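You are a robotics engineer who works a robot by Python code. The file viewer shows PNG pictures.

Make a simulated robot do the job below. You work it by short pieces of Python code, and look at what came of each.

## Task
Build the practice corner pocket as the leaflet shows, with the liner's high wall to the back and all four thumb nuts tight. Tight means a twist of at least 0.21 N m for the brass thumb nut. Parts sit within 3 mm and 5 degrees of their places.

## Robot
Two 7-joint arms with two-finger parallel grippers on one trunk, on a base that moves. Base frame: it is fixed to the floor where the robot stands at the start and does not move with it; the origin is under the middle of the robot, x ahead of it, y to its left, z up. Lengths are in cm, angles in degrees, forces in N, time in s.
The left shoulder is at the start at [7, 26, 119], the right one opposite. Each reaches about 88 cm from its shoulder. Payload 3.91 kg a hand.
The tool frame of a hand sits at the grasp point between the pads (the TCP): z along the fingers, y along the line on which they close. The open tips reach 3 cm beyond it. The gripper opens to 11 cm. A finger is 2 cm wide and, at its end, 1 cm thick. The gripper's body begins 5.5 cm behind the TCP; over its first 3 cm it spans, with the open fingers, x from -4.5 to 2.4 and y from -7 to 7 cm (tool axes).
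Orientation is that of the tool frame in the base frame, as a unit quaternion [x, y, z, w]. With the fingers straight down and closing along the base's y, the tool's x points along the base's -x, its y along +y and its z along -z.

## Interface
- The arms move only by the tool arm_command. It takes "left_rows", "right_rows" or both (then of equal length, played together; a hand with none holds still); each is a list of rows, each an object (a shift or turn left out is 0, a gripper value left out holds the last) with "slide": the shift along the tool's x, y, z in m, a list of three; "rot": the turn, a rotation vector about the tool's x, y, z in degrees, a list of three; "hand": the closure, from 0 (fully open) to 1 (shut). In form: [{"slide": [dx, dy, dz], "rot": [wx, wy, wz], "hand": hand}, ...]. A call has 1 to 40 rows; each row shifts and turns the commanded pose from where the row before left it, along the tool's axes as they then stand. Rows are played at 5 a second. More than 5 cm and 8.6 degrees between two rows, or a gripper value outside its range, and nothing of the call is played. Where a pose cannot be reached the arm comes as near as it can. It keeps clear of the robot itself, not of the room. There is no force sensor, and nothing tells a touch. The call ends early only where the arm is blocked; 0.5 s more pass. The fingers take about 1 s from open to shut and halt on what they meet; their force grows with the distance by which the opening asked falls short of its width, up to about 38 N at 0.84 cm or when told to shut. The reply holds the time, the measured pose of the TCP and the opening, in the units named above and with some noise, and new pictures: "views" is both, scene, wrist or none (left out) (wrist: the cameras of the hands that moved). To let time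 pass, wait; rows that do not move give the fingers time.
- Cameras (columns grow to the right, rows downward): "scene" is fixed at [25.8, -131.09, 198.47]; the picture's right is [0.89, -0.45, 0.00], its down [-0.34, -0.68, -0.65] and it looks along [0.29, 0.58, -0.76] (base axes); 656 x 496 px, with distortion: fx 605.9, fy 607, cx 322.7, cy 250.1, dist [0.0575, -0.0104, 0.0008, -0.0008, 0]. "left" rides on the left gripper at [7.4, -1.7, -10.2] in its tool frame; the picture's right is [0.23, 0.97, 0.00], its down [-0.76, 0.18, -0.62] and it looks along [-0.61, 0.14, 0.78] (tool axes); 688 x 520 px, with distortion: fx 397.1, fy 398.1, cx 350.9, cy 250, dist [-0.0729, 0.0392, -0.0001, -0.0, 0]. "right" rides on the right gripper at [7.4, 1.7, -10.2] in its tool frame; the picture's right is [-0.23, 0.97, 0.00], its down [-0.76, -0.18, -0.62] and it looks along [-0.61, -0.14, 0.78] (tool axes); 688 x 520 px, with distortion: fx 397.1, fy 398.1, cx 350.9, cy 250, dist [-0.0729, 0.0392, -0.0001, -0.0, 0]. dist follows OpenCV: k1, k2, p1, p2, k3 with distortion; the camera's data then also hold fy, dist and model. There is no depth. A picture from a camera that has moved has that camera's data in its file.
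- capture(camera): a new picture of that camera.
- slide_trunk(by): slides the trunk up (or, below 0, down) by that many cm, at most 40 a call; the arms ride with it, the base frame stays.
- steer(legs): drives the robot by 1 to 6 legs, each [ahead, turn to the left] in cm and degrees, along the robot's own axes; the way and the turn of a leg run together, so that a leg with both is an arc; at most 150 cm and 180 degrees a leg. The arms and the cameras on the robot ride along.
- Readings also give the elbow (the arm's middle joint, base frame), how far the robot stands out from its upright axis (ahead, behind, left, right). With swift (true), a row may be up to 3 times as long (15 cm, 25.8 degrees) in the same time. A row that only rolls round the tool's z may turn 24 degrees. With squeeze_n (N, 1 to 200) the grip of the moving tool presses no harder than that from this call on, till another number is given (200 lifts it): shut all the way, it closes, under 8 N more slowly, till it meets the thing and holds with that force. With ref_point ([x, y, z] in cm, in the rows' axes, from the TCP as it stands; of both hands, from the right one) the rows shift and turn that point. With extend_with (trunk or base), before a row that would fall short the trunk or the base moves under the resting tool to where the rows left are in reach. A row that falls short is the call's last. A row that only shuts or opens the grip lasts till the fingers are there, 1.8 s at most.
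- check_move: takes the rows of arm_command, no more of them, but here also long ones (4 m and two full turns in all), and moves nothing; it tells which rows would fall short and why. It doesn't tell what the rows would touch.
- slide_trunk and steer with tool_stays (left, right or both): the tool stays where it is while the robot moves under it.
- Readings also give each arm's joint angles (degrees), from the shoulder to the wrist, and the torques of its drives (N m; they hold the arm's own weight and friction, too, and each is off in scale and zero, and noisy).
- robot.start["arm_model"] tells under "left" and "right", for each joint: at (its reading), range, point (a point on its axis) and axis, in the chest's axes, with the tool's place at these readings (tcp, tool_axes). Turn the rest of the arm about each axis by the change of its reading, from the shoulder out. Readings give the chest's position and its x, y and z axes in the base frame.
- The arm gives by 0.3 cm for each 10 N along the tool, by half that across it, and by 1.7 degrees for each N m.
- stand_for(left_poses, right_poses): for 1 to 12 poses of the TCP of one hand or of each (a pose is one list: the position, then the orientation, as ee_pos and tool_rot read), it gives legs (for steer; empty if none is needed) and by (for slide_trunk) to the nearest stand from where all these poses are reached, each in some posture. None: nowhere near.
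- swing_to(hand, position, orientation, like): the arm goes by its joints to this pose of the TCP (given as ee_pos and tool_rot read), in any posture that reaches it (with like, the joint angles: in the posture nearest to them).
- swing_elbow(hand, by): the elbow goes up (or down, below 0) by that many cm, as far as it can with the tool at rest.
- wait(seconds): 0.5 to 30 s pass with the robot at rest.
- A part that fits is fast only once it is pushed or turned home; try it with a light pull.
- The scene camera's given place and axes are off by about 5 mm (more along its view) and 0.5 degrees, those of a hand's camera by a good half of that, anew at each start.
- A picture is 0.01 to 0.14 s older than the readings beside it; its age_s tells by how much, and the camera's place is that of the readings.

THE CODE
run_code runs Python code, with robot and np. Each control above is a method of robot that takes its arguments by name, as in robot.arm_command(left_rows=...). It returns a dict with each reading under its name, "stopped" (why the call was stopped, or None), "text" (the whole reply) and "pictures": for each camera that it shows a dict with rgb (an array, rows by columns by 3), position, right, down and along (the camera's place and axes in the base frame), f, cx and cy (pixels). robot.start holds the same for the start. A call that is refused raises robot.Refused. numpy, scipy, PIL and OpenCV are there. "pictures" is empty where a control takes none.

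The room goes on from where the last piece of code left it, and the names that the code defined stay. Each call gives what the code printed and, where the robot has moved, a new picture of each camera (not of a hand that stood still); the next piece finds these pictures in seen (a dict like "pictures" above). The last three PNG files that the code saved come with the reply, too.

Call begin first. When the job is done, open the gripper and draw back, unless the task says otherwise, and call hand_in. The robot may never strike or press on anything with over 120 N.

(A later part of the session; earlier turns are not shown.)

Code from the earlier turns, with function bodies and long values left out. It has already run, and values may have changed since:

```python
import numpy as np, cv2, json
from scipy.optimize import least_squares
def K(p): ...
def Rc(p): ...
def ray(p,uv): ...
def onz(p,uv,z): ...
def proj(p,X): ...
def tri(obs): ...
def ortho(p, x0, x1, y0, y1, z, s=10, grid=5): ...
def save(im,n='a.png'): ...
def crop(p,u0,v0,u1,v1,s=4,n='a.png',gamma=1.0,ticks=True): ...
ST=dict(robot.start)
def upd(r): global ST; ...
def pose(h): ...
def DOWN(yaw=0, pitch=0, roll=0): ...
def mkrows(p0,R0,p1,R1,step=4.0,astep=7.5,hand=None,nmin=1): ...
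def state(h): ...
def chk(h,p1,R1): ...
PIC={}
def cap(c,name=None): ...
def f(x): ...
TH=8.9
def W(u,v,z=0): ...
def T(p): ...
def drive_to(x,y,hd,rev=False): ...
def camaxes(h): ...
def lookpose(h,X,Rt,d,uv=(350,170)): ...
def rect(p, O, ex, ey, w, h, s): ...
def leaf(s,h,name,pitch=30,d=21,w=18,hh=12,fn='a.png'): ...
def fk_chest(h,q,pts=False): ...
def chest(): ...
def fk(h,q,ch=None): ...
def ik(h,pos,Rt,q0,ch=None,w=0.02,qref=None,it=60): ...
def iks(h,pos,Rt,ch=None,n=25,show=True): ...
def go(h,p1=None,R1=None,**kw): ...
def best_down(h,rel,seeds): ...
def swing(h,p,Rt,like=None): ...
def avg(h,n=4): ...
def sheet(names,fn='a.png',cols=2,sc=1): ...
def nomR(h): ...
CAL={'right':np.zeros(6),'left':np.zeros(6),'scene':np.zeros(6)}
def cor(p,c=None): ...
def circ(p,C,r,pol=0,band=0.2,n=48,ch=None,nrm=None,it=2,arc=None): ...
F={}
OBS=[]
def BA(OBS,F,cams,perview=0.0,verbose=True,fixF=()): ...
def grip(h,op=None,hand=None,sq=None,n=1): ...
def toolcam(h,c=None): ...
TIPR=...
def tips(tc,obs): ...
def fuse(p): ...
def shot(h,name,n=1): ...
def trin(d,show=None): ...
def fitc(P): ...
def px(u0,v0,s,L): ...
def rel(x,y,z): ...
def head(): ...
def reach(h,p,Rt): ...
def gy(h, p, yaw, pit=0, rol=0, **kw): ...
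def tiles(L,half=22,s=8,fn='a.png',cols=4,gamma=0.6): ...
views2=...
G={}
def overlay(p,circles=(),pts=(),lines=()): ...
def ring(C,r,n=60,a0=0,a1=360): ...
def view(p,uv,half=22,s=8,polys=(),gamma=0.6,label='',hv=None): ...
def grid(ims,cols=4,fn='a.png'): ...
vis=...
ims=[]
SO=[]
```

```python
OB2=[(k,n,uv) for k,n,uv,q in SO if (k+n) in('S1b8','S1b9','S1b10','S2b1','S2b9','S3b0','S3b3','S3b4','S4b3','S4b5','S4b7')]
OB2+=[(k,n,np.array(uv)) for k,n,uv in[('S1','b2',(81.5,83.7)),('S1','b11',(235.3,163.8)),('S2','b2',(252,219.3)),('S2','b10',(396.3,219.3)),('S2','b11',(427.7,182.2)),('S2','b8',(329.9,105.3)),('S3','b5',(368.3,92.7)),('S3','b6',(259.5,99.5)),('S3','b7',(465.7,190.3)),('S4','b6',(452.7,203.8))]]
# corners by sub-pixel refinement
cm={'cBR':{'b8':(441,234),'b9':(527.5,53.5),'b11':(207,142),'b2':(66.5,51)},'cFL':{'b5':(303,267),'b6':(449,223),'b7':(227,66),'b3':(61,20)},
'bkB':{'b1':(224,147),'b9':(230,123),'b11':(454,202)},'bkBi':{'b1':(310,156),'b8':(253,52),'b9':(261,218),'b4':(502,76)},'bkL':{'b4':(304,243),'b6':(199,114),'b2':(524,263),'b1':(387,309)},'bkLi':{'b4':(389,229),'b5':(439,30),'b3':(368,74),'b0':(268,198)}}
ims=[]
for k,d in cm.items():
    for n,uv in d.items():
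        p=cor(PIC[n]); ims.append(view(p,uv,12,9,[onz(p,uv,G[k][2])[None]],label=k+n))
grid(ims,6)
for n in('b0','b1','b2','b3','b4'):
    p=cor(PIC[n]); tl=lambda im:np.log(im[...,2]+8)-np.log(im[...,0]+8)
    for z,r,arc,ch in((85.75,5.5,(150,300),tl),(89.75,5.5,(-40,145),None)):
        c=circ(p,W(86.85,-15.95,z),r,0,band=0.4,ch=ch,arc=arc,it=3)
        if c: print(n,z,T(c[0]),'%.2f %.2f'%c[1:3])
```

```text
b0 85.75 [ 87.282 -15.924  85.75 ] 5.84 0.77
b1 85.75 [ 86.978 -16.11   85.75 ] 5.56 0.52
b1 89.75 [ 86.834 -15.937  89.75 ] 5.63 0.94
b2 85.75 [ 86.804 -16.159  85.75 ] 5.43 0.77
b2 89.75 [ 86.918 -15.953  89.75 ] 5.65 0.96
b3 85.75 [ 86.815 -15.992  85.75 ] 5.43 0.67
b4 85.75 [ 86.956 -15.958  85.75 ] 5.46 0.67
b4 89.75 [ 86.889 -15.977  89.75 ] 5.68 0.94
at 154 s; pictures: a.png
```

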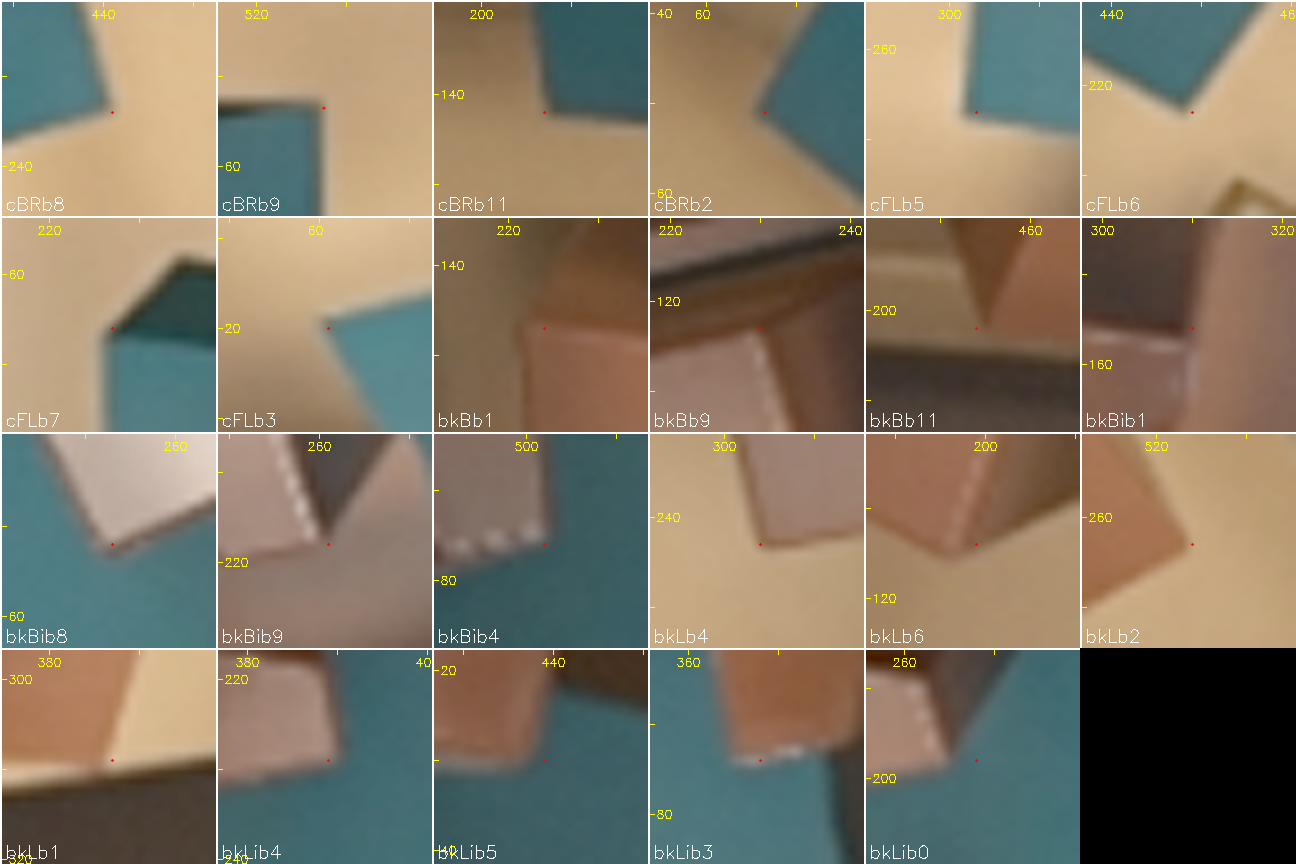

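```python
cm={'cBR':{'b8':(440.8,233.8),'b9':(527.3,52.9),'b11':(207.3,142.3),'b2':(65.4,51.1)},'cFL':{'b5':(301.4,267.6),'b6':(448.3,223.1),'b7':(226.2,66.8),'b3':(60.2,19.2)},
'bkB':{'b1':(221.8,146.3),'b9':(229.8,123.2),'b11':(455.3,202.6)},'bkBi':{'b1':(310,157.7),'b8':(253,53.3),'b9':(260.3,218.2),'b4':(502.7,75.9)},'bkL':{'b4':(304.6,243.6),'b6':(196.3,115.9),'b2':(523.8,263.4),'b1':(386,310.4)},'bkLi':{'b4':(390.4,229.2),'b5':(436.9,30.9),'b3':(365,74.9),'b0':(264.9,198.9)}}
OB3=[(k,n,np.array(uv)) for k,d in cm.items() for n,uv in d.items()]
# plate holes and cushion A holes
ph={'P1':{'b5':(107.5,132.5),'b6':(290.5,307),'b0':(124.5,282),'b2':(655,231)},'P2':{'b5':(253,278),'b6':(464.5,265.5)},'A1':{'b7':(107,59),'b6':(658,119)},'A2':{'b7':(113,175)}}
for k,d in ph.items():
    if len(d)>1:
        G[k]=trin(d,k)
        for n in d:
            c=circ(cor(PIC[n]),G[k],0.45,0,band=0.2,it=3)
            if c: print('  ',n,'%.2f %.2f'%c[1:3],c[3]); OB3.append((k,n,c[3]))
def BA(OBS,F,cams,sp=0.05,sr=0.06,verbose=True,fixF=(),extra=None,spx=0.3):
    ks=[k for k in F if k not in fixF and any(o[0]==k for o in OBS)]; vs=sorted({o[1] for o in OBS})
    byv={v:[o for o in OBS if o[1]==v] for v in vs}; OO=[o for v in vs for o in byv[v]]
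    def unpack(x):
        cal={c:x[6*i:6*i+6] for i,c in enumerate(cams)}; o=6*len(cams)
        FF=dict(F); FF.update({k:x[o+3*i:o+3*i+3] for i,k in enumerate(ks)}); o+=3*len(ks)
        return cal,FF,{v:x[o+6*i:o+6*i+6] for i,v in enumerate(vs)}
    def f(x):
        cal,FF,dv=unpack(x); r=[]
        for v in vs:
            pc=cor(PIC[v],cal.get(PIC[v]['cam'],CAL[PIC[v]['cam']])+dv[v])
            r.append(((proj(pc,[FF[o[0]] for o in byv[v]])-[o[2] for o in byv[v]])/spx).ravel())
        for c in cams: r.append(cal[c]/0.4)
        r+=[dv[v]/np.r_[sp,sp,sp,sr,sr,sr] for v in vs]
        if extra: r.append(extra(FF,cal))
        return np.concatenate(r)
    x0=np.concatenate([CAL[c] for c in cams]+[F[k] for k in ks]+[np.zeros(6*len(vs))])
    s=least_squares(f,x0,loss='soft_l1',f_scale=2); cal,FF,dv=unpack(s.x)
    sd=np.sqrt(np.diag(np.linalg.inv(s.jac.T@s.jac))); res=s.fun[:2*len(OO)].reshape(-1,2)*spx
    if verbose:
        print('rms px',np.sqrt((res**2).mean()),'view sd',np.array(list(dv.values())).std(0))
        for i,c in enumerate(cams): print(c,cal[c],sd[6*i:6*i+6])
        for i,k in enumerate(ks): print(k,T(FF[k]),sd[6*len(cams)+3*i:][:3])
        for r,o in zip(res,OO):
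            if np.abs(r).max()>0.8: print('  outlier',o[0],o[1],r)
    return cal,FF,dv
def ex(FF,cal): return np.array([FF[k][2]-FF['S1'][2] for k in('S2','S3','S4')]+[FF['cBR'][2]-FF['cFL'][2]]+[FF[k][2]-FF['bkB'][2] for k in('bkBi','bkL','bkLi')]+[FF['P1'][2]-FF['P2'][2]])/0.02
cal,FF,dv=BA(OBS+OB2+OB3,{**F,**G},['right'],extra=ex)
tips(toolcam('right',cal['right']),TIPR); print(toolcam('right',cal['right'])['position'])
for a,b in(('S1','S2'),('S3','S4'),('S2','S3'),('P1','P2'),('h1','h2')): print(a,b,np.linalg.norm(FF[a]-FF[b]),np.degrees(np.arctan2(*(T(FF[a]-FF[b])[1::-1]))))
```

```text
P1 [69.64  11.151 76.508] [[-0.9, 0.4], [-1.4, -0.1], [0.9, 0.3], [0.0, -0.6]]
   b5 0.45 1.00 [107.559 132.54 ]
   b6 0.41 1.00 [289.852 306.294]
   b0 0.38 0.85 [124.774 281.78 ]
   b2 0.42 0.85 [654.391 231.319]
P2 [55.776 -2.263 76.327] [[-0.4, 0.4], [-0.1, -0.5]]
   b5 0.44 0.94 [253.454 277.747]
   b6 0.45 0.98 [464.424 264.223]
A1 [ 31.252 -23.851  45.395] [[-16.2, 21.1], [-32.5, 7.2]]
   b7 0.29 0.58 [90.775 80.224]
   b6 0.47 0.50 [625.175 124.57 ]
rms px 0.16899913954753992 view sd [0.024 0.024 0.028 0.017 0.025 0.022]
right [-0.129 -0.125 -0.429 -0.12   0.165 -0.255] [0.026 0.076 0.11  0.056 0.067 0.088]
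dot [ 62.566 -57.79   79.525] [0.032 0.028 0.129]
h1 [ 57.058 -57.717  79.472] [0.023 0.023 0.128]
h2 [ 68.075 -57.864  79.471] [0.045 0.036 0.13 ]
s1 [ 49.058 -56.894  77.858] [0.025 0.024 0.13 ]
s2 [ 49.65  -60.553  77.868] [0.025 0.024 0.13 ]
cb [ 57.388 -47.478  76.475] [0.032 0.036 0.133]
st [ 61.454 -68.11   79.468] [0.036 0.037 0.131]
S1 [ 90.931 -36.266  92.009] [0.036 0.035 0.125]
S2 [ 91.08  -25.319  92.019] [0.026 0.025 0.125]
S3 [ 77.701 -11.451  92.002] [0.028 0.026 0.126]
S4 [ 66.711 -11.307  92.035] [0.042 0.036 0.127]
cBR [ 93.769 -39.302  85.992] [0.045 0.044 0.129]
cFL [63.804 -8.383 85.984] [0.052 0.044 0.13 ]
bkB [ 93.982 -22.255  90.075] [0.031 0.031 0.126]
bkBi [ 88.319 -22.147  90.056] [0.026 0.023 0.125]
bkL [80.833 -8.64  90.072] [0.033 0.033 0.127]
bkLi [ 80.733 -14.335  90.08 ] [0.027 0.024 0.127]
P1 [69.525 11.063 76.729] [0.084 0.119 0.179]
P2 [55.901 -2.487 76.729] [0.112 0.074 0.18 ]
A1 [ 30.62  -24.409  44.292] [0.362 0.215 0.605]
[-0.029 -0.011  3.086  0.956  0.126] [ 0.  -0.7 -0.   0.5 -0.2 -0.  -0.1 -1.4 -0.1  0.1 -0.1  1.2 -0.1  0.2
  0.4  0.   0.3  0.2]
[  7.77    1.657 -10.578]
S1 S2 10.948035012950998 -90.77910248554383
S3 S4 10.991123410039611 -0.7482049868694207
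S2 S3 19.26978867803994 -46.02930733086974
P1 P2 19.214724165183217 44.844620225944446
h1 h2 11.017475966690695 179.2357944484174
at 154 s; pictures: none, as the robot has not moved
```

```python
CAL['right']=cal['right'].copy(); G.update(FF); G.pop('A1'); DV=dict(dv); TIP=3.1
def pic(n): return cor(PIC[n],CAL[PIC[n]['cam']]+DV.get(n,0))
L=[]
for n in('b1','b2','b4'):
    c=circ(pic(n),W(86.85,-15.95,90.07),5.62,0,band=0.3,arc=(-40,145),it=3); print(n,T(c[0]),'%.2f %.2f'%c[1:3]); L.append(c[0])
for n in('b1','b2','b3','b4'):
    c=circ(pic(n),W(86.85,-15.95,85.99),5.45,1,band=0.25,ch=lambda im:np.log(im[...,2]+8),arc=(180,280),it=1)
    if c: print(n,T(c[0]),'%.2f %.2f'%c[1:3])
POCK=np.mean(L,0); print(T(POCK),[np.linalg.norm((POCK-G[k])[:2]) for k in('S2','S3','S1','S4','bkBi','bkLi')])
def turn_to(hd):
    d=(TH+hd-head()+180)%360-180; r=upd(robot.steer(legs=[[0,float(d)]])); print('base',T([*ST['robot x, y, heading'][:2],0])[:2],head()-TH); return r
gy('right',W(80,-35,114),70); gy('right',rel(42,-25,114),130); state('right')
turn_to(-30)
print(reach('right',W(58.1,-102.5,100),DOWN(TH+65.2)),reach('right',W(58.1,-102.5,90),DOWN(TH+65.2)))
```

```text
b1 [ 86.841 -16.055  90.07 ] 5.60 0.92
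b2 [ 86.83  -16.045  90.07 ] 5.64 0.96
b4 [ 86.827 -16.011  90.07 ] 5.66 0.94
b1 [ 86.718 -16.117  85.99 ] 5.42 0.88
b2 [ 86.776 -16.094  85.99 ] 5.51 0.83
b3 [ 86.827 -15.94   85.99 ] 5.55 0.96
b4 [ 86.861 -16.014  85.99 ] 5.56 1.00
[ 86.832 -16.037  90.07 ] [np.float64(10.20740055988463), np.float64(10.218702891522197), np.float64(20.639811908236748), np.float64(20.670176327852904), np.float64(6.288537385936176), np.float64(6.332849792186775)]
right t 157.8 pos [ 80.05 -21.84 114.26] yaw 138.78 z-axis [ 0.005  0.002 -1.   ] open 10.95 J [113.7, 36.7, -115.7, 130.3, -69.6, 7.1, 80.3] elb [89.57, -41.75, 148.14]
base [ 26.952 -33.371] -30.4
(array([  87.,   36., -112.,   53.,  -69.,   12.,   15.]), np.float64(0.0), 15) (array([  72.,   28., -104.,   31.,  -65.,   10.,    2.]), np.float64(0.0), 19)
at 161 s; pictures: scene, right, left
```

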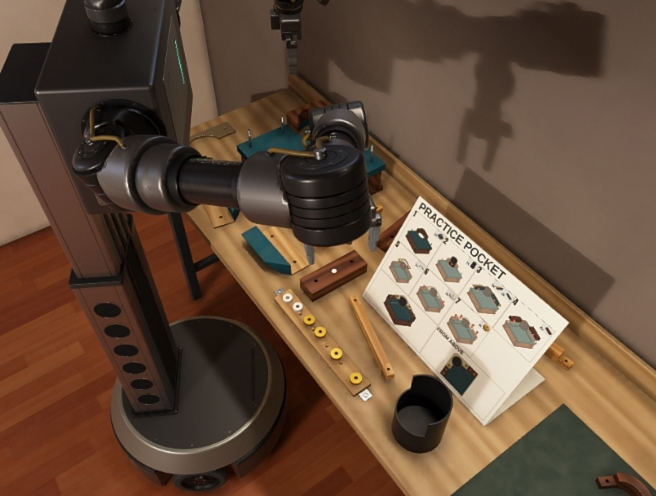

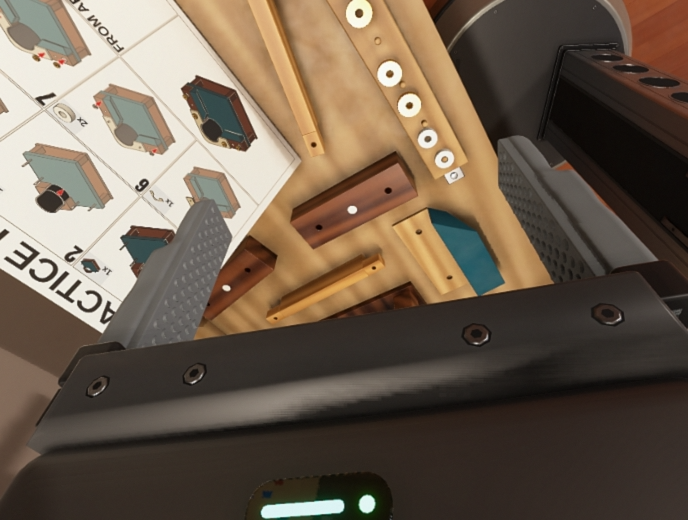

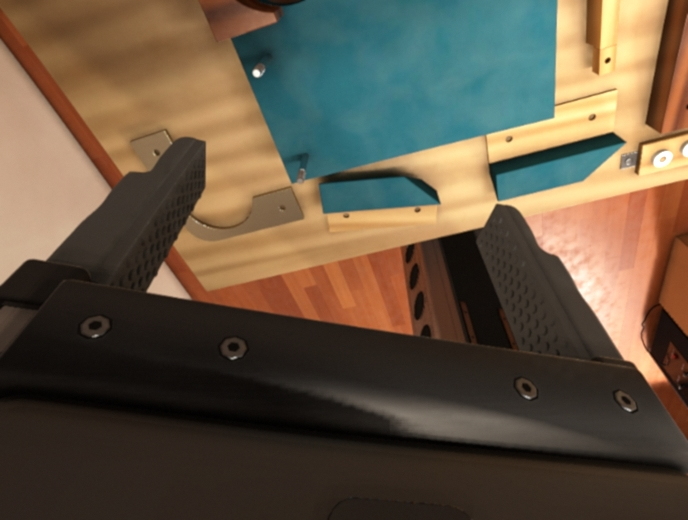

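```python
turn_to(-10)
Ao=trin({'li0':(288.9,164.5),'li1':(353.1,247.5),'li2':(372.9,106.9)},'Ao')
Bo=trin({'li0':(458.1,202.9),'li1':(454.1,116.9),'li2':(337.3,255.5)},'Bo')
Al=trin({'li0':(307.1,150.9),'li1':(353.9,203.5),'li2':(368.5,83.5)},'Al')
zt=(Ao[2]+Bo[2])/2; L=[]
for n,Lp,o in(('li0',[(72,525),(530,63),(973,510),(918,717),(200,205),(850,205)],(275,60)),('li1',[(88,730),(368,1090),(555,313),(873,437)],(280,30)),('li2',[(492,337),(899,720),(314,1080),(460,1100)],(275,40))):
    c3,res=fitc([onz(cor(PIC[n]),uv,zt) for uv in px(*o,5,Lp)]);print(T([c3[0],c3[1],zt]),c3[2]); L.append(c3)
c=np.mean(L,0); LINC=np.array([c[0],c[1],zt]); LINR=c[2]
d=Ao-Bo; LINA=np.degrees(np.arctan2(d[1],d[0]))-90-TH; print(LINA)
def dirT(a): return W(np.cos(np.radians(a)),np.sin(np.radians(a)),0)
gp=LINC+dirT(LINA)*(LINR-0.17); gp[2]=zt-2.0+TIP; print(T(gp),reach('right',gp,DOWN(TH+LINA+90)))
gy('right',W(55,-85,108),LINA+90,hand=1-3.5/11); gy('right',gp+[0,0,6],LINA+90); state('right')
p=shot('right','li3')
def linermodel(C,a,Rm=None):
    P=[ring([0,0,0],LINR,60,a+TH-100,a+TH+100),ring([0,0,-5.2],LINR,40,a+TH+100,a+TH+260),ring([0,0,-13.6],LINR,60)]
    return [x+C for x in P]
save(view(p,(380,170),170,3,linermodel(LINC,LINA),hv=170))
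```

```text
base [ 27.186 -33.104] -9.700000000000001
Ao [ 54.769 -95.217  89.667] [[0.7, 0.3], [-0.1, 0.3], [0.3, -0.5]]
Bo [  50.41  -104.812   89.658] [[0.5, 0.5], [0.9, 0.3], [1.1, -0.7]]
Al [ 54.665 -95.448  84.461] [[0.1, -0.5], [0.7, 0.3], [0.3, -0.2]]
[  53.438 -100.36    89.662] 5.350191145806956
[  53.414 -100.392   89.662] 5.32819297431731
[  53.361 -100.422   89.662] 5.365479557337565
-24.431473166972687
[  58.119 -102.533   90.762] (array([ 62.,  68., -92.,  68., -61.,   1.,  15.]), np.float64(0.0), 23)
right t 167.1 pos [ 73.3  -92.35  96.87] yaw 74.47 z-axis [ 0.002  0.001 -1.   ] open 3.52 J [92.2, 70.6, -125.2, 78.2, -57.4, 7.2, 24.1] elb [53.17, -89.46, 135.44]
at 168 s; pictures: scene, right, left, a.png
```

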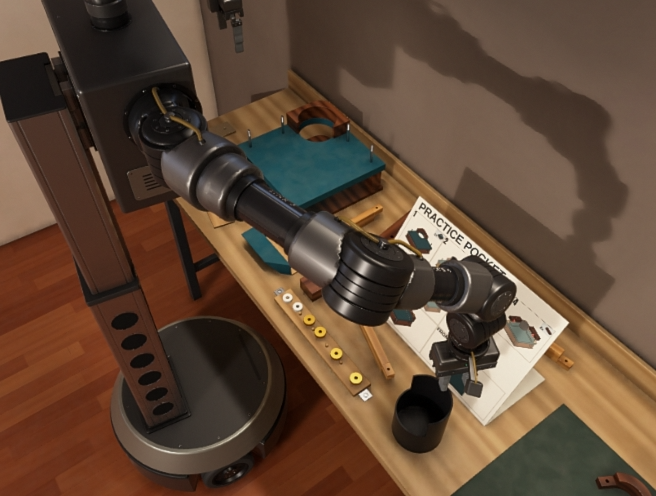

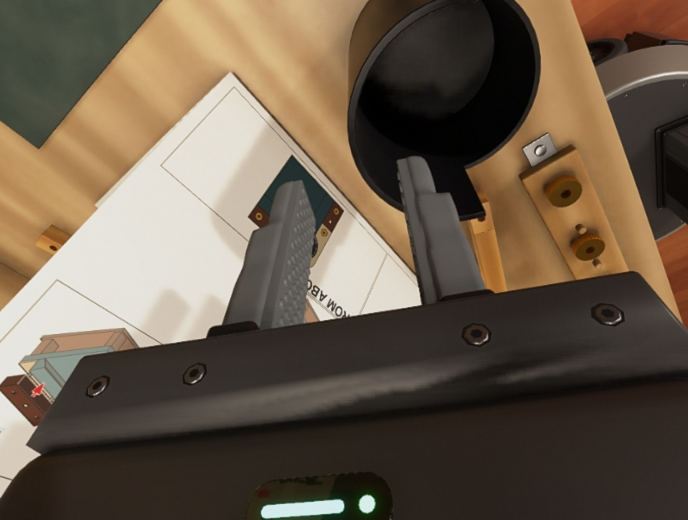

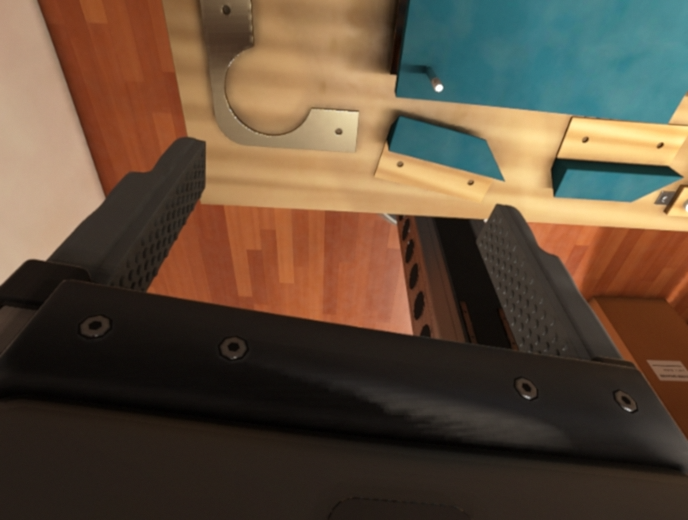

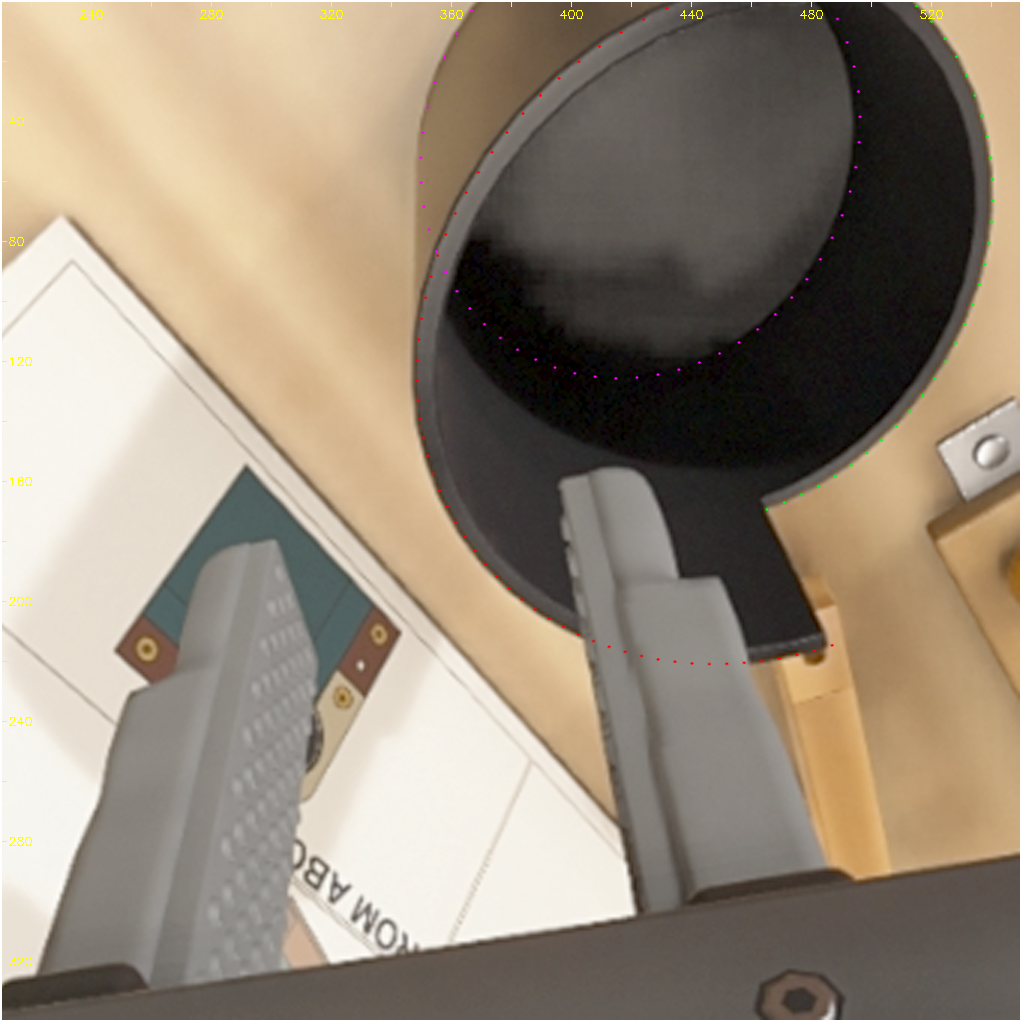

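```python
def mv(h,d=(0,0,0),rot=None,step=2.0,astep=6,pad=0,hand=None,**kw):
    # relative move in base axes; rot = a Rotation applied in base axes
    p0,R0=pose(h); R1=R0 if rot is None else rot*R0
    rows=mkrows(p0,R0,p0+np.array(d,float),R1,step,astep,hand)+[{}]*pad
    r=upd(robot.arm_command(**{h+'_rows':rows},**kw)); p,q=pose(h)
    e=np.linalg.norm(p-p0-np.array(d))
    if e>0.5: print('SHORT',p-p0-np.array(d),[l for l in r['text'].split('\n') if not any(l.startswith(k) for k in('left_','right_','chest','stands','trunk','robot x','t:'))]); r['short']=True
    return r
def fpose(h):
    p=fuse(cap(h)); return p['tp'],p['tR']
def trim(h,p,Rt,n=1):
    for i in range(n):
        p0,R0=fpose(h); d=np.array(p)-p0; dr=Rt*R0.inv()
        print('trim',T(d),np.degrees(T(dr.as_rotvec()))); mv(h,d,dr,pad=1)
Rg=DOWN(TH+LINA+90)
trim('right',gp+[0,0,6],Rg); mv('right',[0,0,-6]); p=shot('right','li4'); print(T(p['tp']-gp))
grip('right',hand=1,sq=200); state('right'); p=shot('right','li5')
mv('right',[0,0,3],step=1); p2=shot('right','li6'); state('right')
LIN_t=PIC['li4']['tR'].inv().apply(LINC-PIC['li4']['tp']); print(LIN_t)
grid([view(q,(400,170),170,2,linermodel(q['tp']+q['tR'].apply(LIN_t),LINA),hv=170) for q in(p,p2)],2)
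```

```text
trim [-0.031  0.063 -0.048] [-0.088  0.142 -0.021]
[-0.012  0.03  -0.029]
right t 171.2 pos [ 73.29 -92.31  90.73] yaw 74.47 z-axis [-0.005 -0.004 -1.   ] open 0.57 J [81.1, 66.0, -124.7, 71.7, -48.1, 8.6, 24.9] elb [55.39, -88.38, 132.36]
right t 173.2 pos [ 73.24 -92.25  93.8 ] yaw 74.56 z-axis [-0.003 -0.002 -1.   ] open 0.56 J [85.9, 68.6, -123.8, 75.4, -53.2, 7.1, 24.3] elb [54.1, -89.29, 133.93]
[0.013 5.15  1.09 ]
at 173 s; pictures: scene, right, a.png
```

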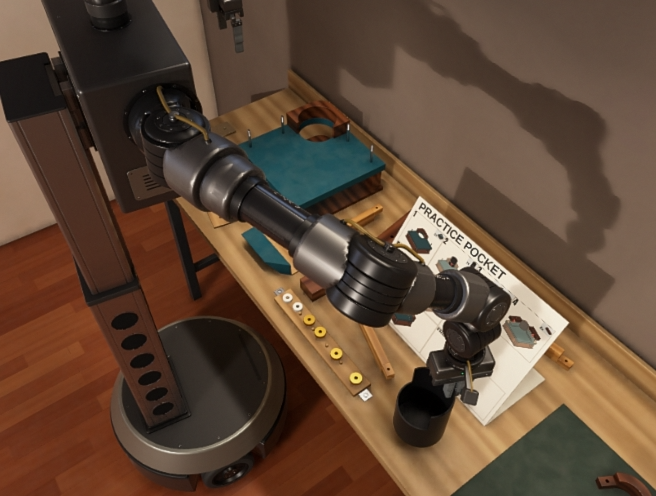

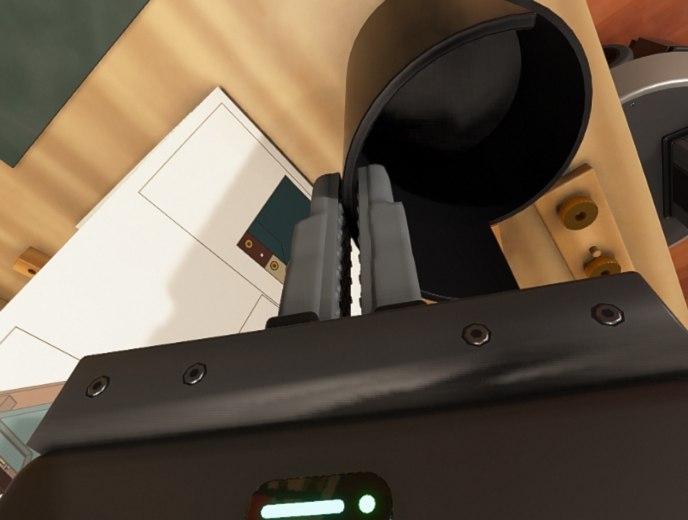

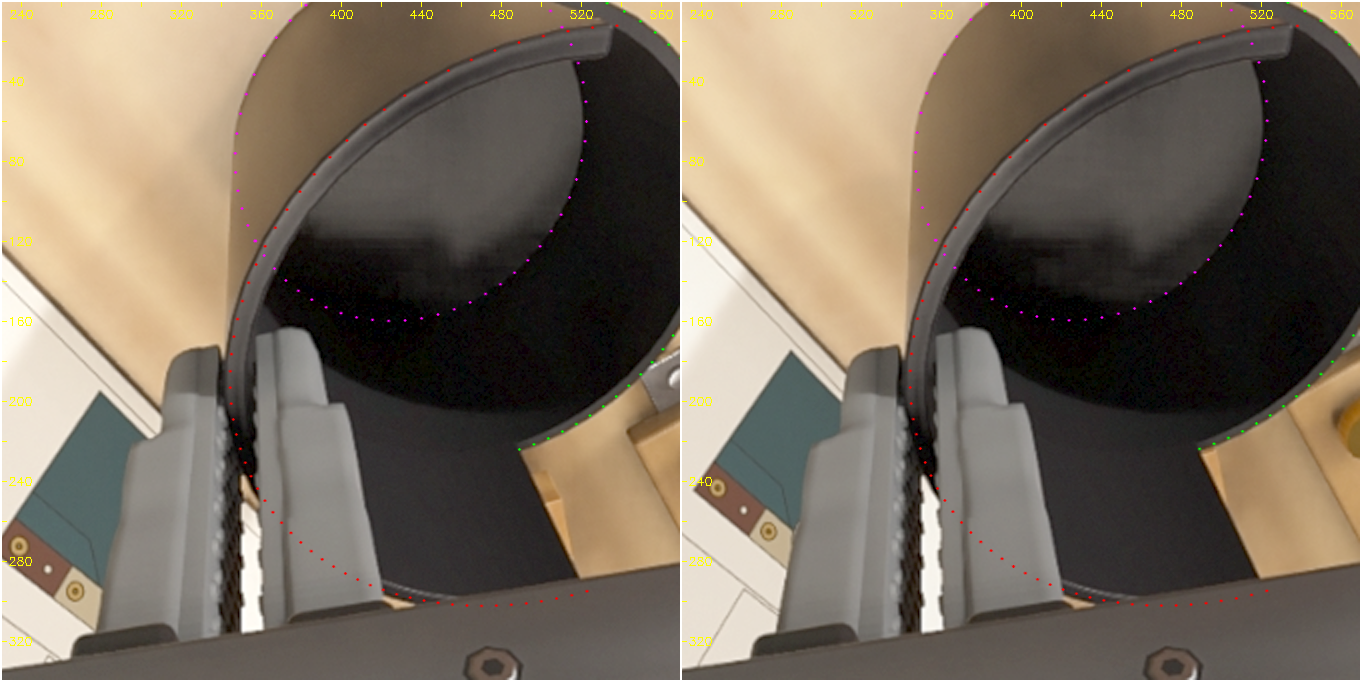

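```python
go('right',W(55,-100,108),step=3); go('right',W(52,-80,116),step=3); gy('right',rel(40,-22,116),110,step=3); state('right')
turn_to(30)
BY=-0.85  # base yaw in the table frame
Rp=DOWN(TH+45+BY+90); tgt=POCK-Rp.apply(LIN_t); tgt[2]=108; print(T(tgt),reach('right',tgt,Rp))
gy('right',tgt+[0,0,4],45+BY+90,step=3); go('right',tgt,Rp); trim('right',tgt,Rp)
q=shot('right','li7'); state('right')
def basemodel():
    return [ring([*POCK[:2],90.07],5.63,60),ring([*POCK[:2],85.99],5.5,60),np.vstack([ring(G[k],0.31,12) for k in('S1','S2','S3','S4')])]
save(view(q,(400,170),220,3,linermodel(q['tp']+q['tR'].apply(LIN_t),45+BY)+basemodel(),hv=170))
```

```text
right t 179.1 pos [ 71.85 -51.21 116.01] yaw 118.92 z-axis [-0.005  0.008 -1.   ] open 0.56 J [119.1, 31.9, -118.8, 133.4, -64.0, 9.7, 67.7] elb [68.33, -72.78, 152.07]
base [ 26.954 -33.291] 30.1
[ 90.519 -12.44  108.   ] (array([  97.,    4., -119.,   54.,  -70.,   22.,   38.]), np.float64(0.0), 14)
trim [ 0.097 -0.021 -0.006] [-0.127 -0.116  0.021]
right t 186.6 pos [ 91.31   1.66 108.01] yaw 142.91 z-axis [ 0.006 -0.002 -1.   ] open 0.57 J [100.7, 2.7, -128.2, 58.1, -62.2, 28.0, 44.8] elb [82.69, -20.17, 142.04]
at 187 s; pictures: scene, right, left, a.png
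```

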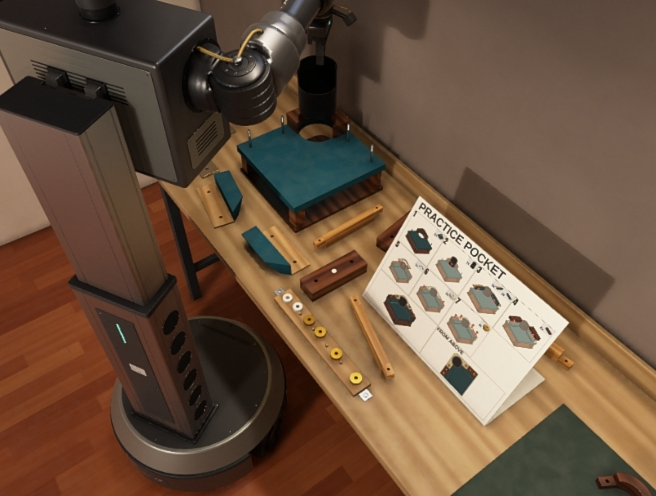

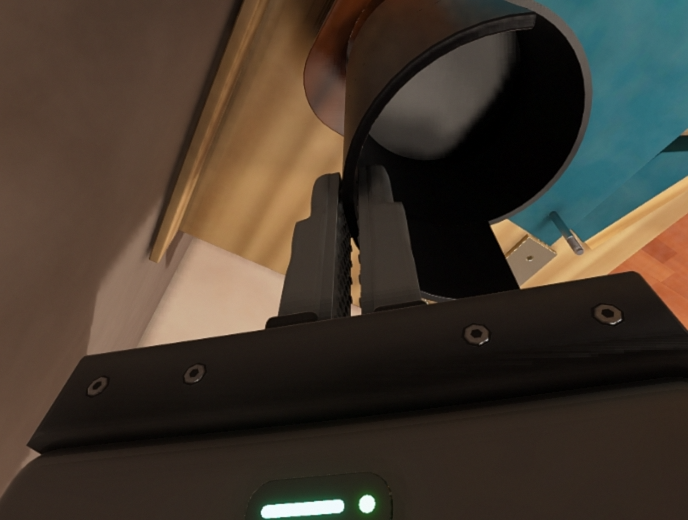

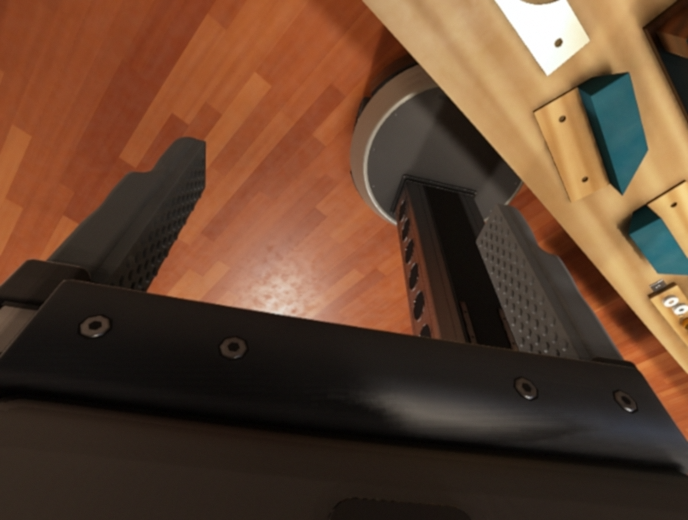

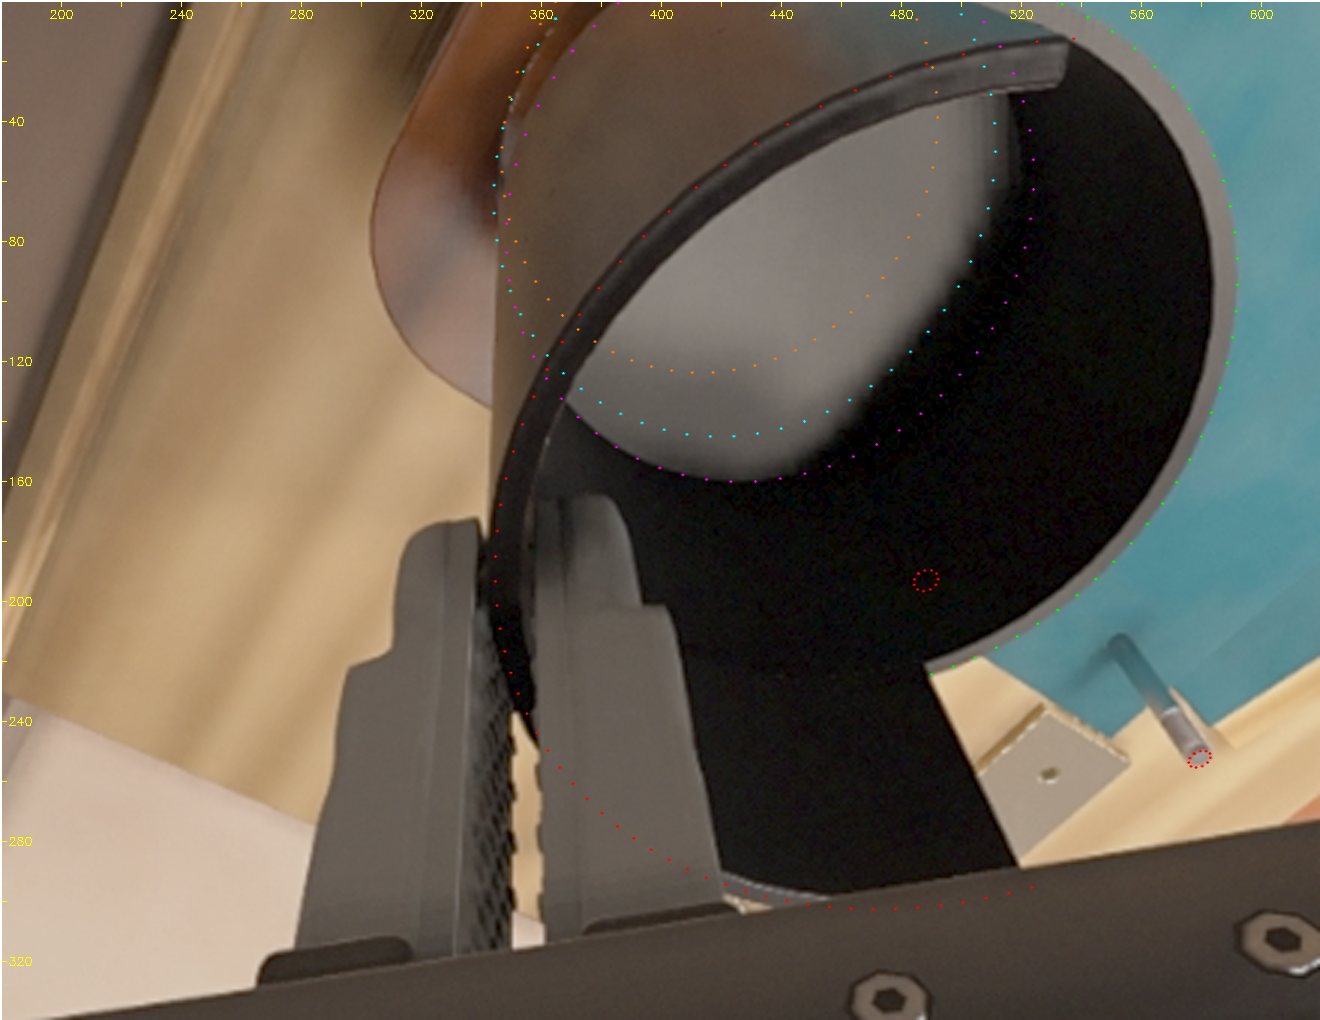

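```python
def jac(h):
    c,A=chest(); p,M,P,AX=fk_chest(h,ST[h+'_joint angles'],True)
    return (np.cross(AX,(p-P)/100))@A.T, AX@A.T   # 7x3 linear, 7x3 angular (base axes)
def wrench(h,dt):
    Jl,Ja=jac(h); w=1/np.array([.15,.15,.2,.2,.04,.04,.04])
    A=np.c_[Jl,Ja]*w[:,None]; A=np.r_[A,np.c_[np.zeros((3,3)),np.eye(3)/0.3]]
    return -np.linalg.lstsq(A,np.r_[dt*w,0,0,0],rcond=None)[0]
def descend(h,dist,step=0.4,flim=9,lag=0.3,verbose=True):
    z0=pose(h)[0][2]; n=int(np.ceil(abs(dist)/step-1e-6)); s=dist/n; ref=None
    for i in range(n):
        r=mv(h,[0,0,-s]); tq=np.array(ST[h+'_joint torques']); p=pose(h)[0]
        if ref is None: ref=tq
        F=wrench(h,tq-ref); l=p[2]-(z0-s*(i+1))
        if verbose: print('  z %.2f lag %.2f'%(p[2],l),'uv',T(p)[:2],'F',np.round(T(F[:3]),1))
        if r['stopped'] or l>lag or F[2]>flim: print('  contact'); return False
    return True
print(reach('right',[*tgt[:2],93.3],Rp))
upd(robot.slide_trunk(by=-2)); state('right'); t2=tgt.copy(); t2[2]=105.6; trim('right',t2,Rp)
ok=descend('right',3.6,0.6)
q=shot('right','li8'); print(T(q['tp']-t2))
```

```text
(array([  78.,   -4., -116.,   27.,  -67.,   16.,   23.]), np.float64(0.0), 17)
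right t 187.6 pos [ 91.35   1.64 106.09] yaw 143.02 z-axis [ 0.006 -0.    -1.   ] open 0.57 J [99.7, 3.0, -126.3, 57.2, -63.9, 26.6, 43.4] elb [82.72, -20.13, 139.46]
trim [ 0.015  0.107 -0.472] [0.105 0.352 0.038]
  z 105.04 lag 0.08 uv [ 90.463 -12.385] F [0. 0. 0.]
  z 104.61 lag 0.25 uv [ 90.665 -12.386] F [-1.3 -1.8  1.2]
  z 103.63 lag -0.13 uv [ 90.593 -12.526] F [-1.4 -1.1  1.3]
  z 103.10 lag -0.06 uv [ 90.443 -12.513] F [-0.5 -0.4  1.1]
  z 102.66 lag 0.10 uv [ 90.631 -12.411] F [-1.3 -2.2  0.7]
  z 102.10 lag 0.14 uv [ 90.609 -12.549] F [-0.6  0.1 -0.3]
[ 0.063 -0.072 -3.491]
at 193 s; pictures: scene, right, left
```

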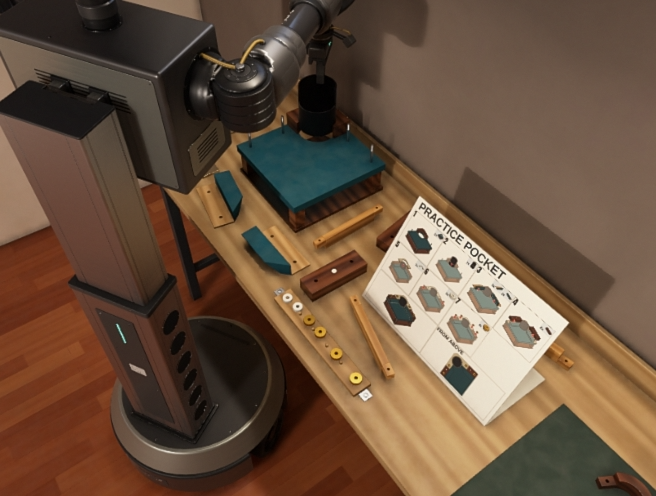

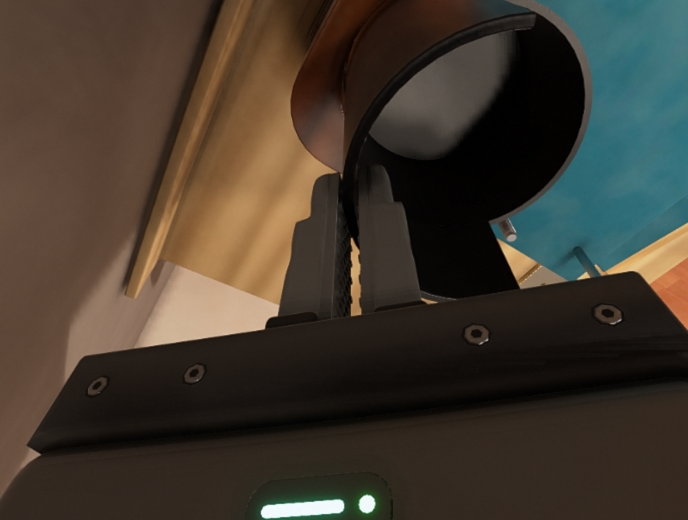

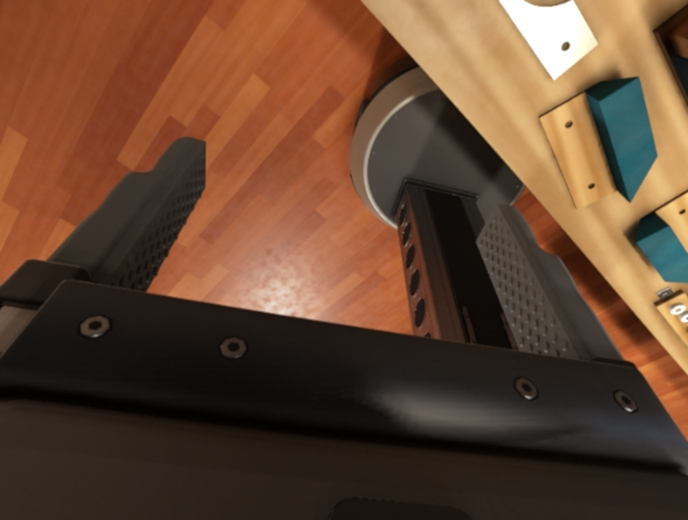

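```python
def descend(h,dist,step=0.4,flim=8,lag=0.4,verbose=True):
    z0=fpose(h)[0][2]; n=int(np.ceil(abs(dist)/step-1e-6)); s=dist/n; ref=None
    for i in range(n):
        r=mv(h,[0,0,-s]); tq=np.array(ST[h+'_joint torques']); p=fpose(h)[0]
        if ref is None: ref=tq
        F=wrench(h,tq-ref); l=p[2]-(z0-s*(i+1))
        if verbose: print('  z %.2f lag %.2f'%(p[2],l),'uv',T(p)[:2],'F',np.round(T(F[:3]),1))
        if r['stopped'] or l>lag or F[2]>flim: print('  contact'); return False
    return True
ok=descend('right',2.8,0.4)
if ok: ok=descend('right',fpose('right')[0][2]-93.45,0.8)
q=shot('right','li9'); print(T(q['tp']-t2)); state('right')
```

```text
z 101.55 lag -0.16 uv [ 90.541 -12.443] F [0. 0. 0.]
  z 101.32 lag 0.01 uv [ 90.525 -12.415] F [-0.3 -0.8 -0.5]
  z 100.85 lag -0.06 uv [ 90.529 -12.373] F [ 0.1 -1.2 -0.7]
  z 100.35 lag -0.16 uv [ 90.516 -12.41 ] F [ 1.1  0.7 -1. ]
  z 100.08 lag -0.02 uv [ 90.465 -12.429] F [-0.1 -2.1  0.3]
  z 99.61 lag -0.10 uv [ 90.533 -12.381] F [-0.2 -1.5 -0.8]
  z 99.18 lag -0.13 uv [ 90.439 -12.428] F [ 0.5 -0.9 -0.1]
  z 98.48 lag 0.01 uv [ 90.449 -12.368] F [0. 0. 0.]
  z 97.79 lag 0.04 uv [ 90.598 -12.427] F [-1.2 -0.3 -0. ]
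  z 96.99 lag -0.04 uv [ 90.417 -12.439] F [-0.6  0.1  0.6]
  z 96.33 lag 0.01 uv [ 90.516 -12.381] F [ 0.  -0.3 -0.9]
  z 95.48 lag -0.12 uv [ 90.478 -12.359] F [-1.9 -1.9  0.5]
  z 94.99 lag 0.10 uv [ 90.504 -12.454] F [-1.7 -0.7  1.5]
  z 94.08 lag -0.08 uv [ 90.541 -12.381] F [-0.3 -0.9 -0.3]
  z 93.59 lag 0.14 uv [ 90.54  -12.409] F [-1.6 -1.4  1.1]
[  0.014   0.03  -12.04 ]
right t 202.5 pos [91.42  1.74 93.53] yaw 143.06 z-axis [-0.004 -0.005 -1.   ] open 0.57 J [85.0, -2.0, -131.3, 41.5, -56.7, 25.9, 39.2] elb [80.71, -17.84, 129.86]
at 202 s; pictures: scene, right
```

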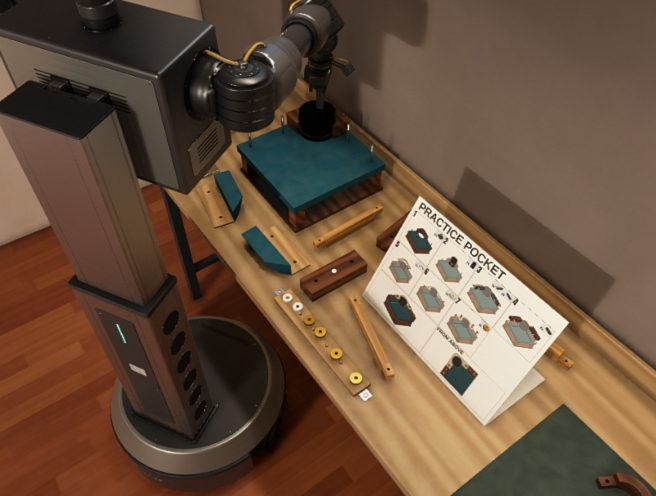

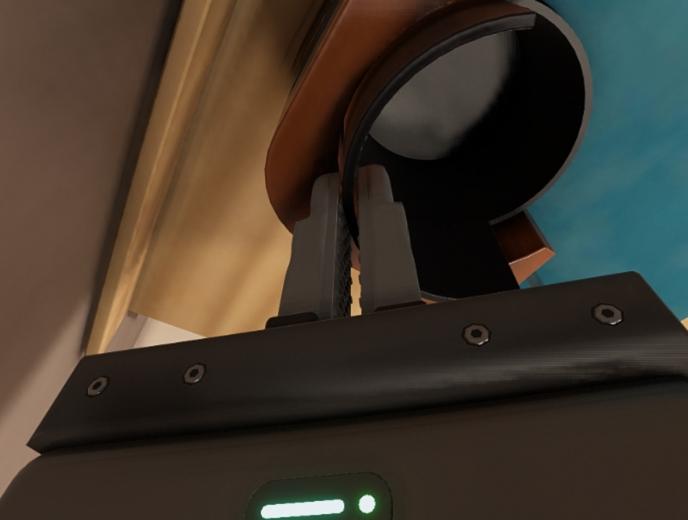

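```python
mv('right',[0,0,-0.2])
upd(robot.arm_command(right_rows=[{'hand':1-o/11} for o in(0.2,0.4,0.55,0.7,0.8,0.9,1.0,1.2,1.5,2.0,2.5)]))
q=shot('right','li10'); mv('right',[0,0,6]); grip('right',11)
ims=[view(q,(400,170),170,2,basemodel(),hv=170)]
for i,(X,yaw,pit,d) in enumerate([((86.8,-16,88),134,-10,28),((86.8,-16,88),80,0,28),((86.8,-16,88),225,-5,28)]):
    Rt=DOWN(TH+yaw,pit); pp=lookpose('right',W(*X),Rt,d,(370,150)); gy('right',pp,yaw,pit); p=shot('right','lc%d'%i)
    ims.append(view(p,(370,170),170,2,linermodel(np.r_[POCK[:2],91.0],45+BY)[:2]+basemodel(),hv=170))
grid(ims,2)
```

```text
at 218 s; pictures: scene, right, a.png
```

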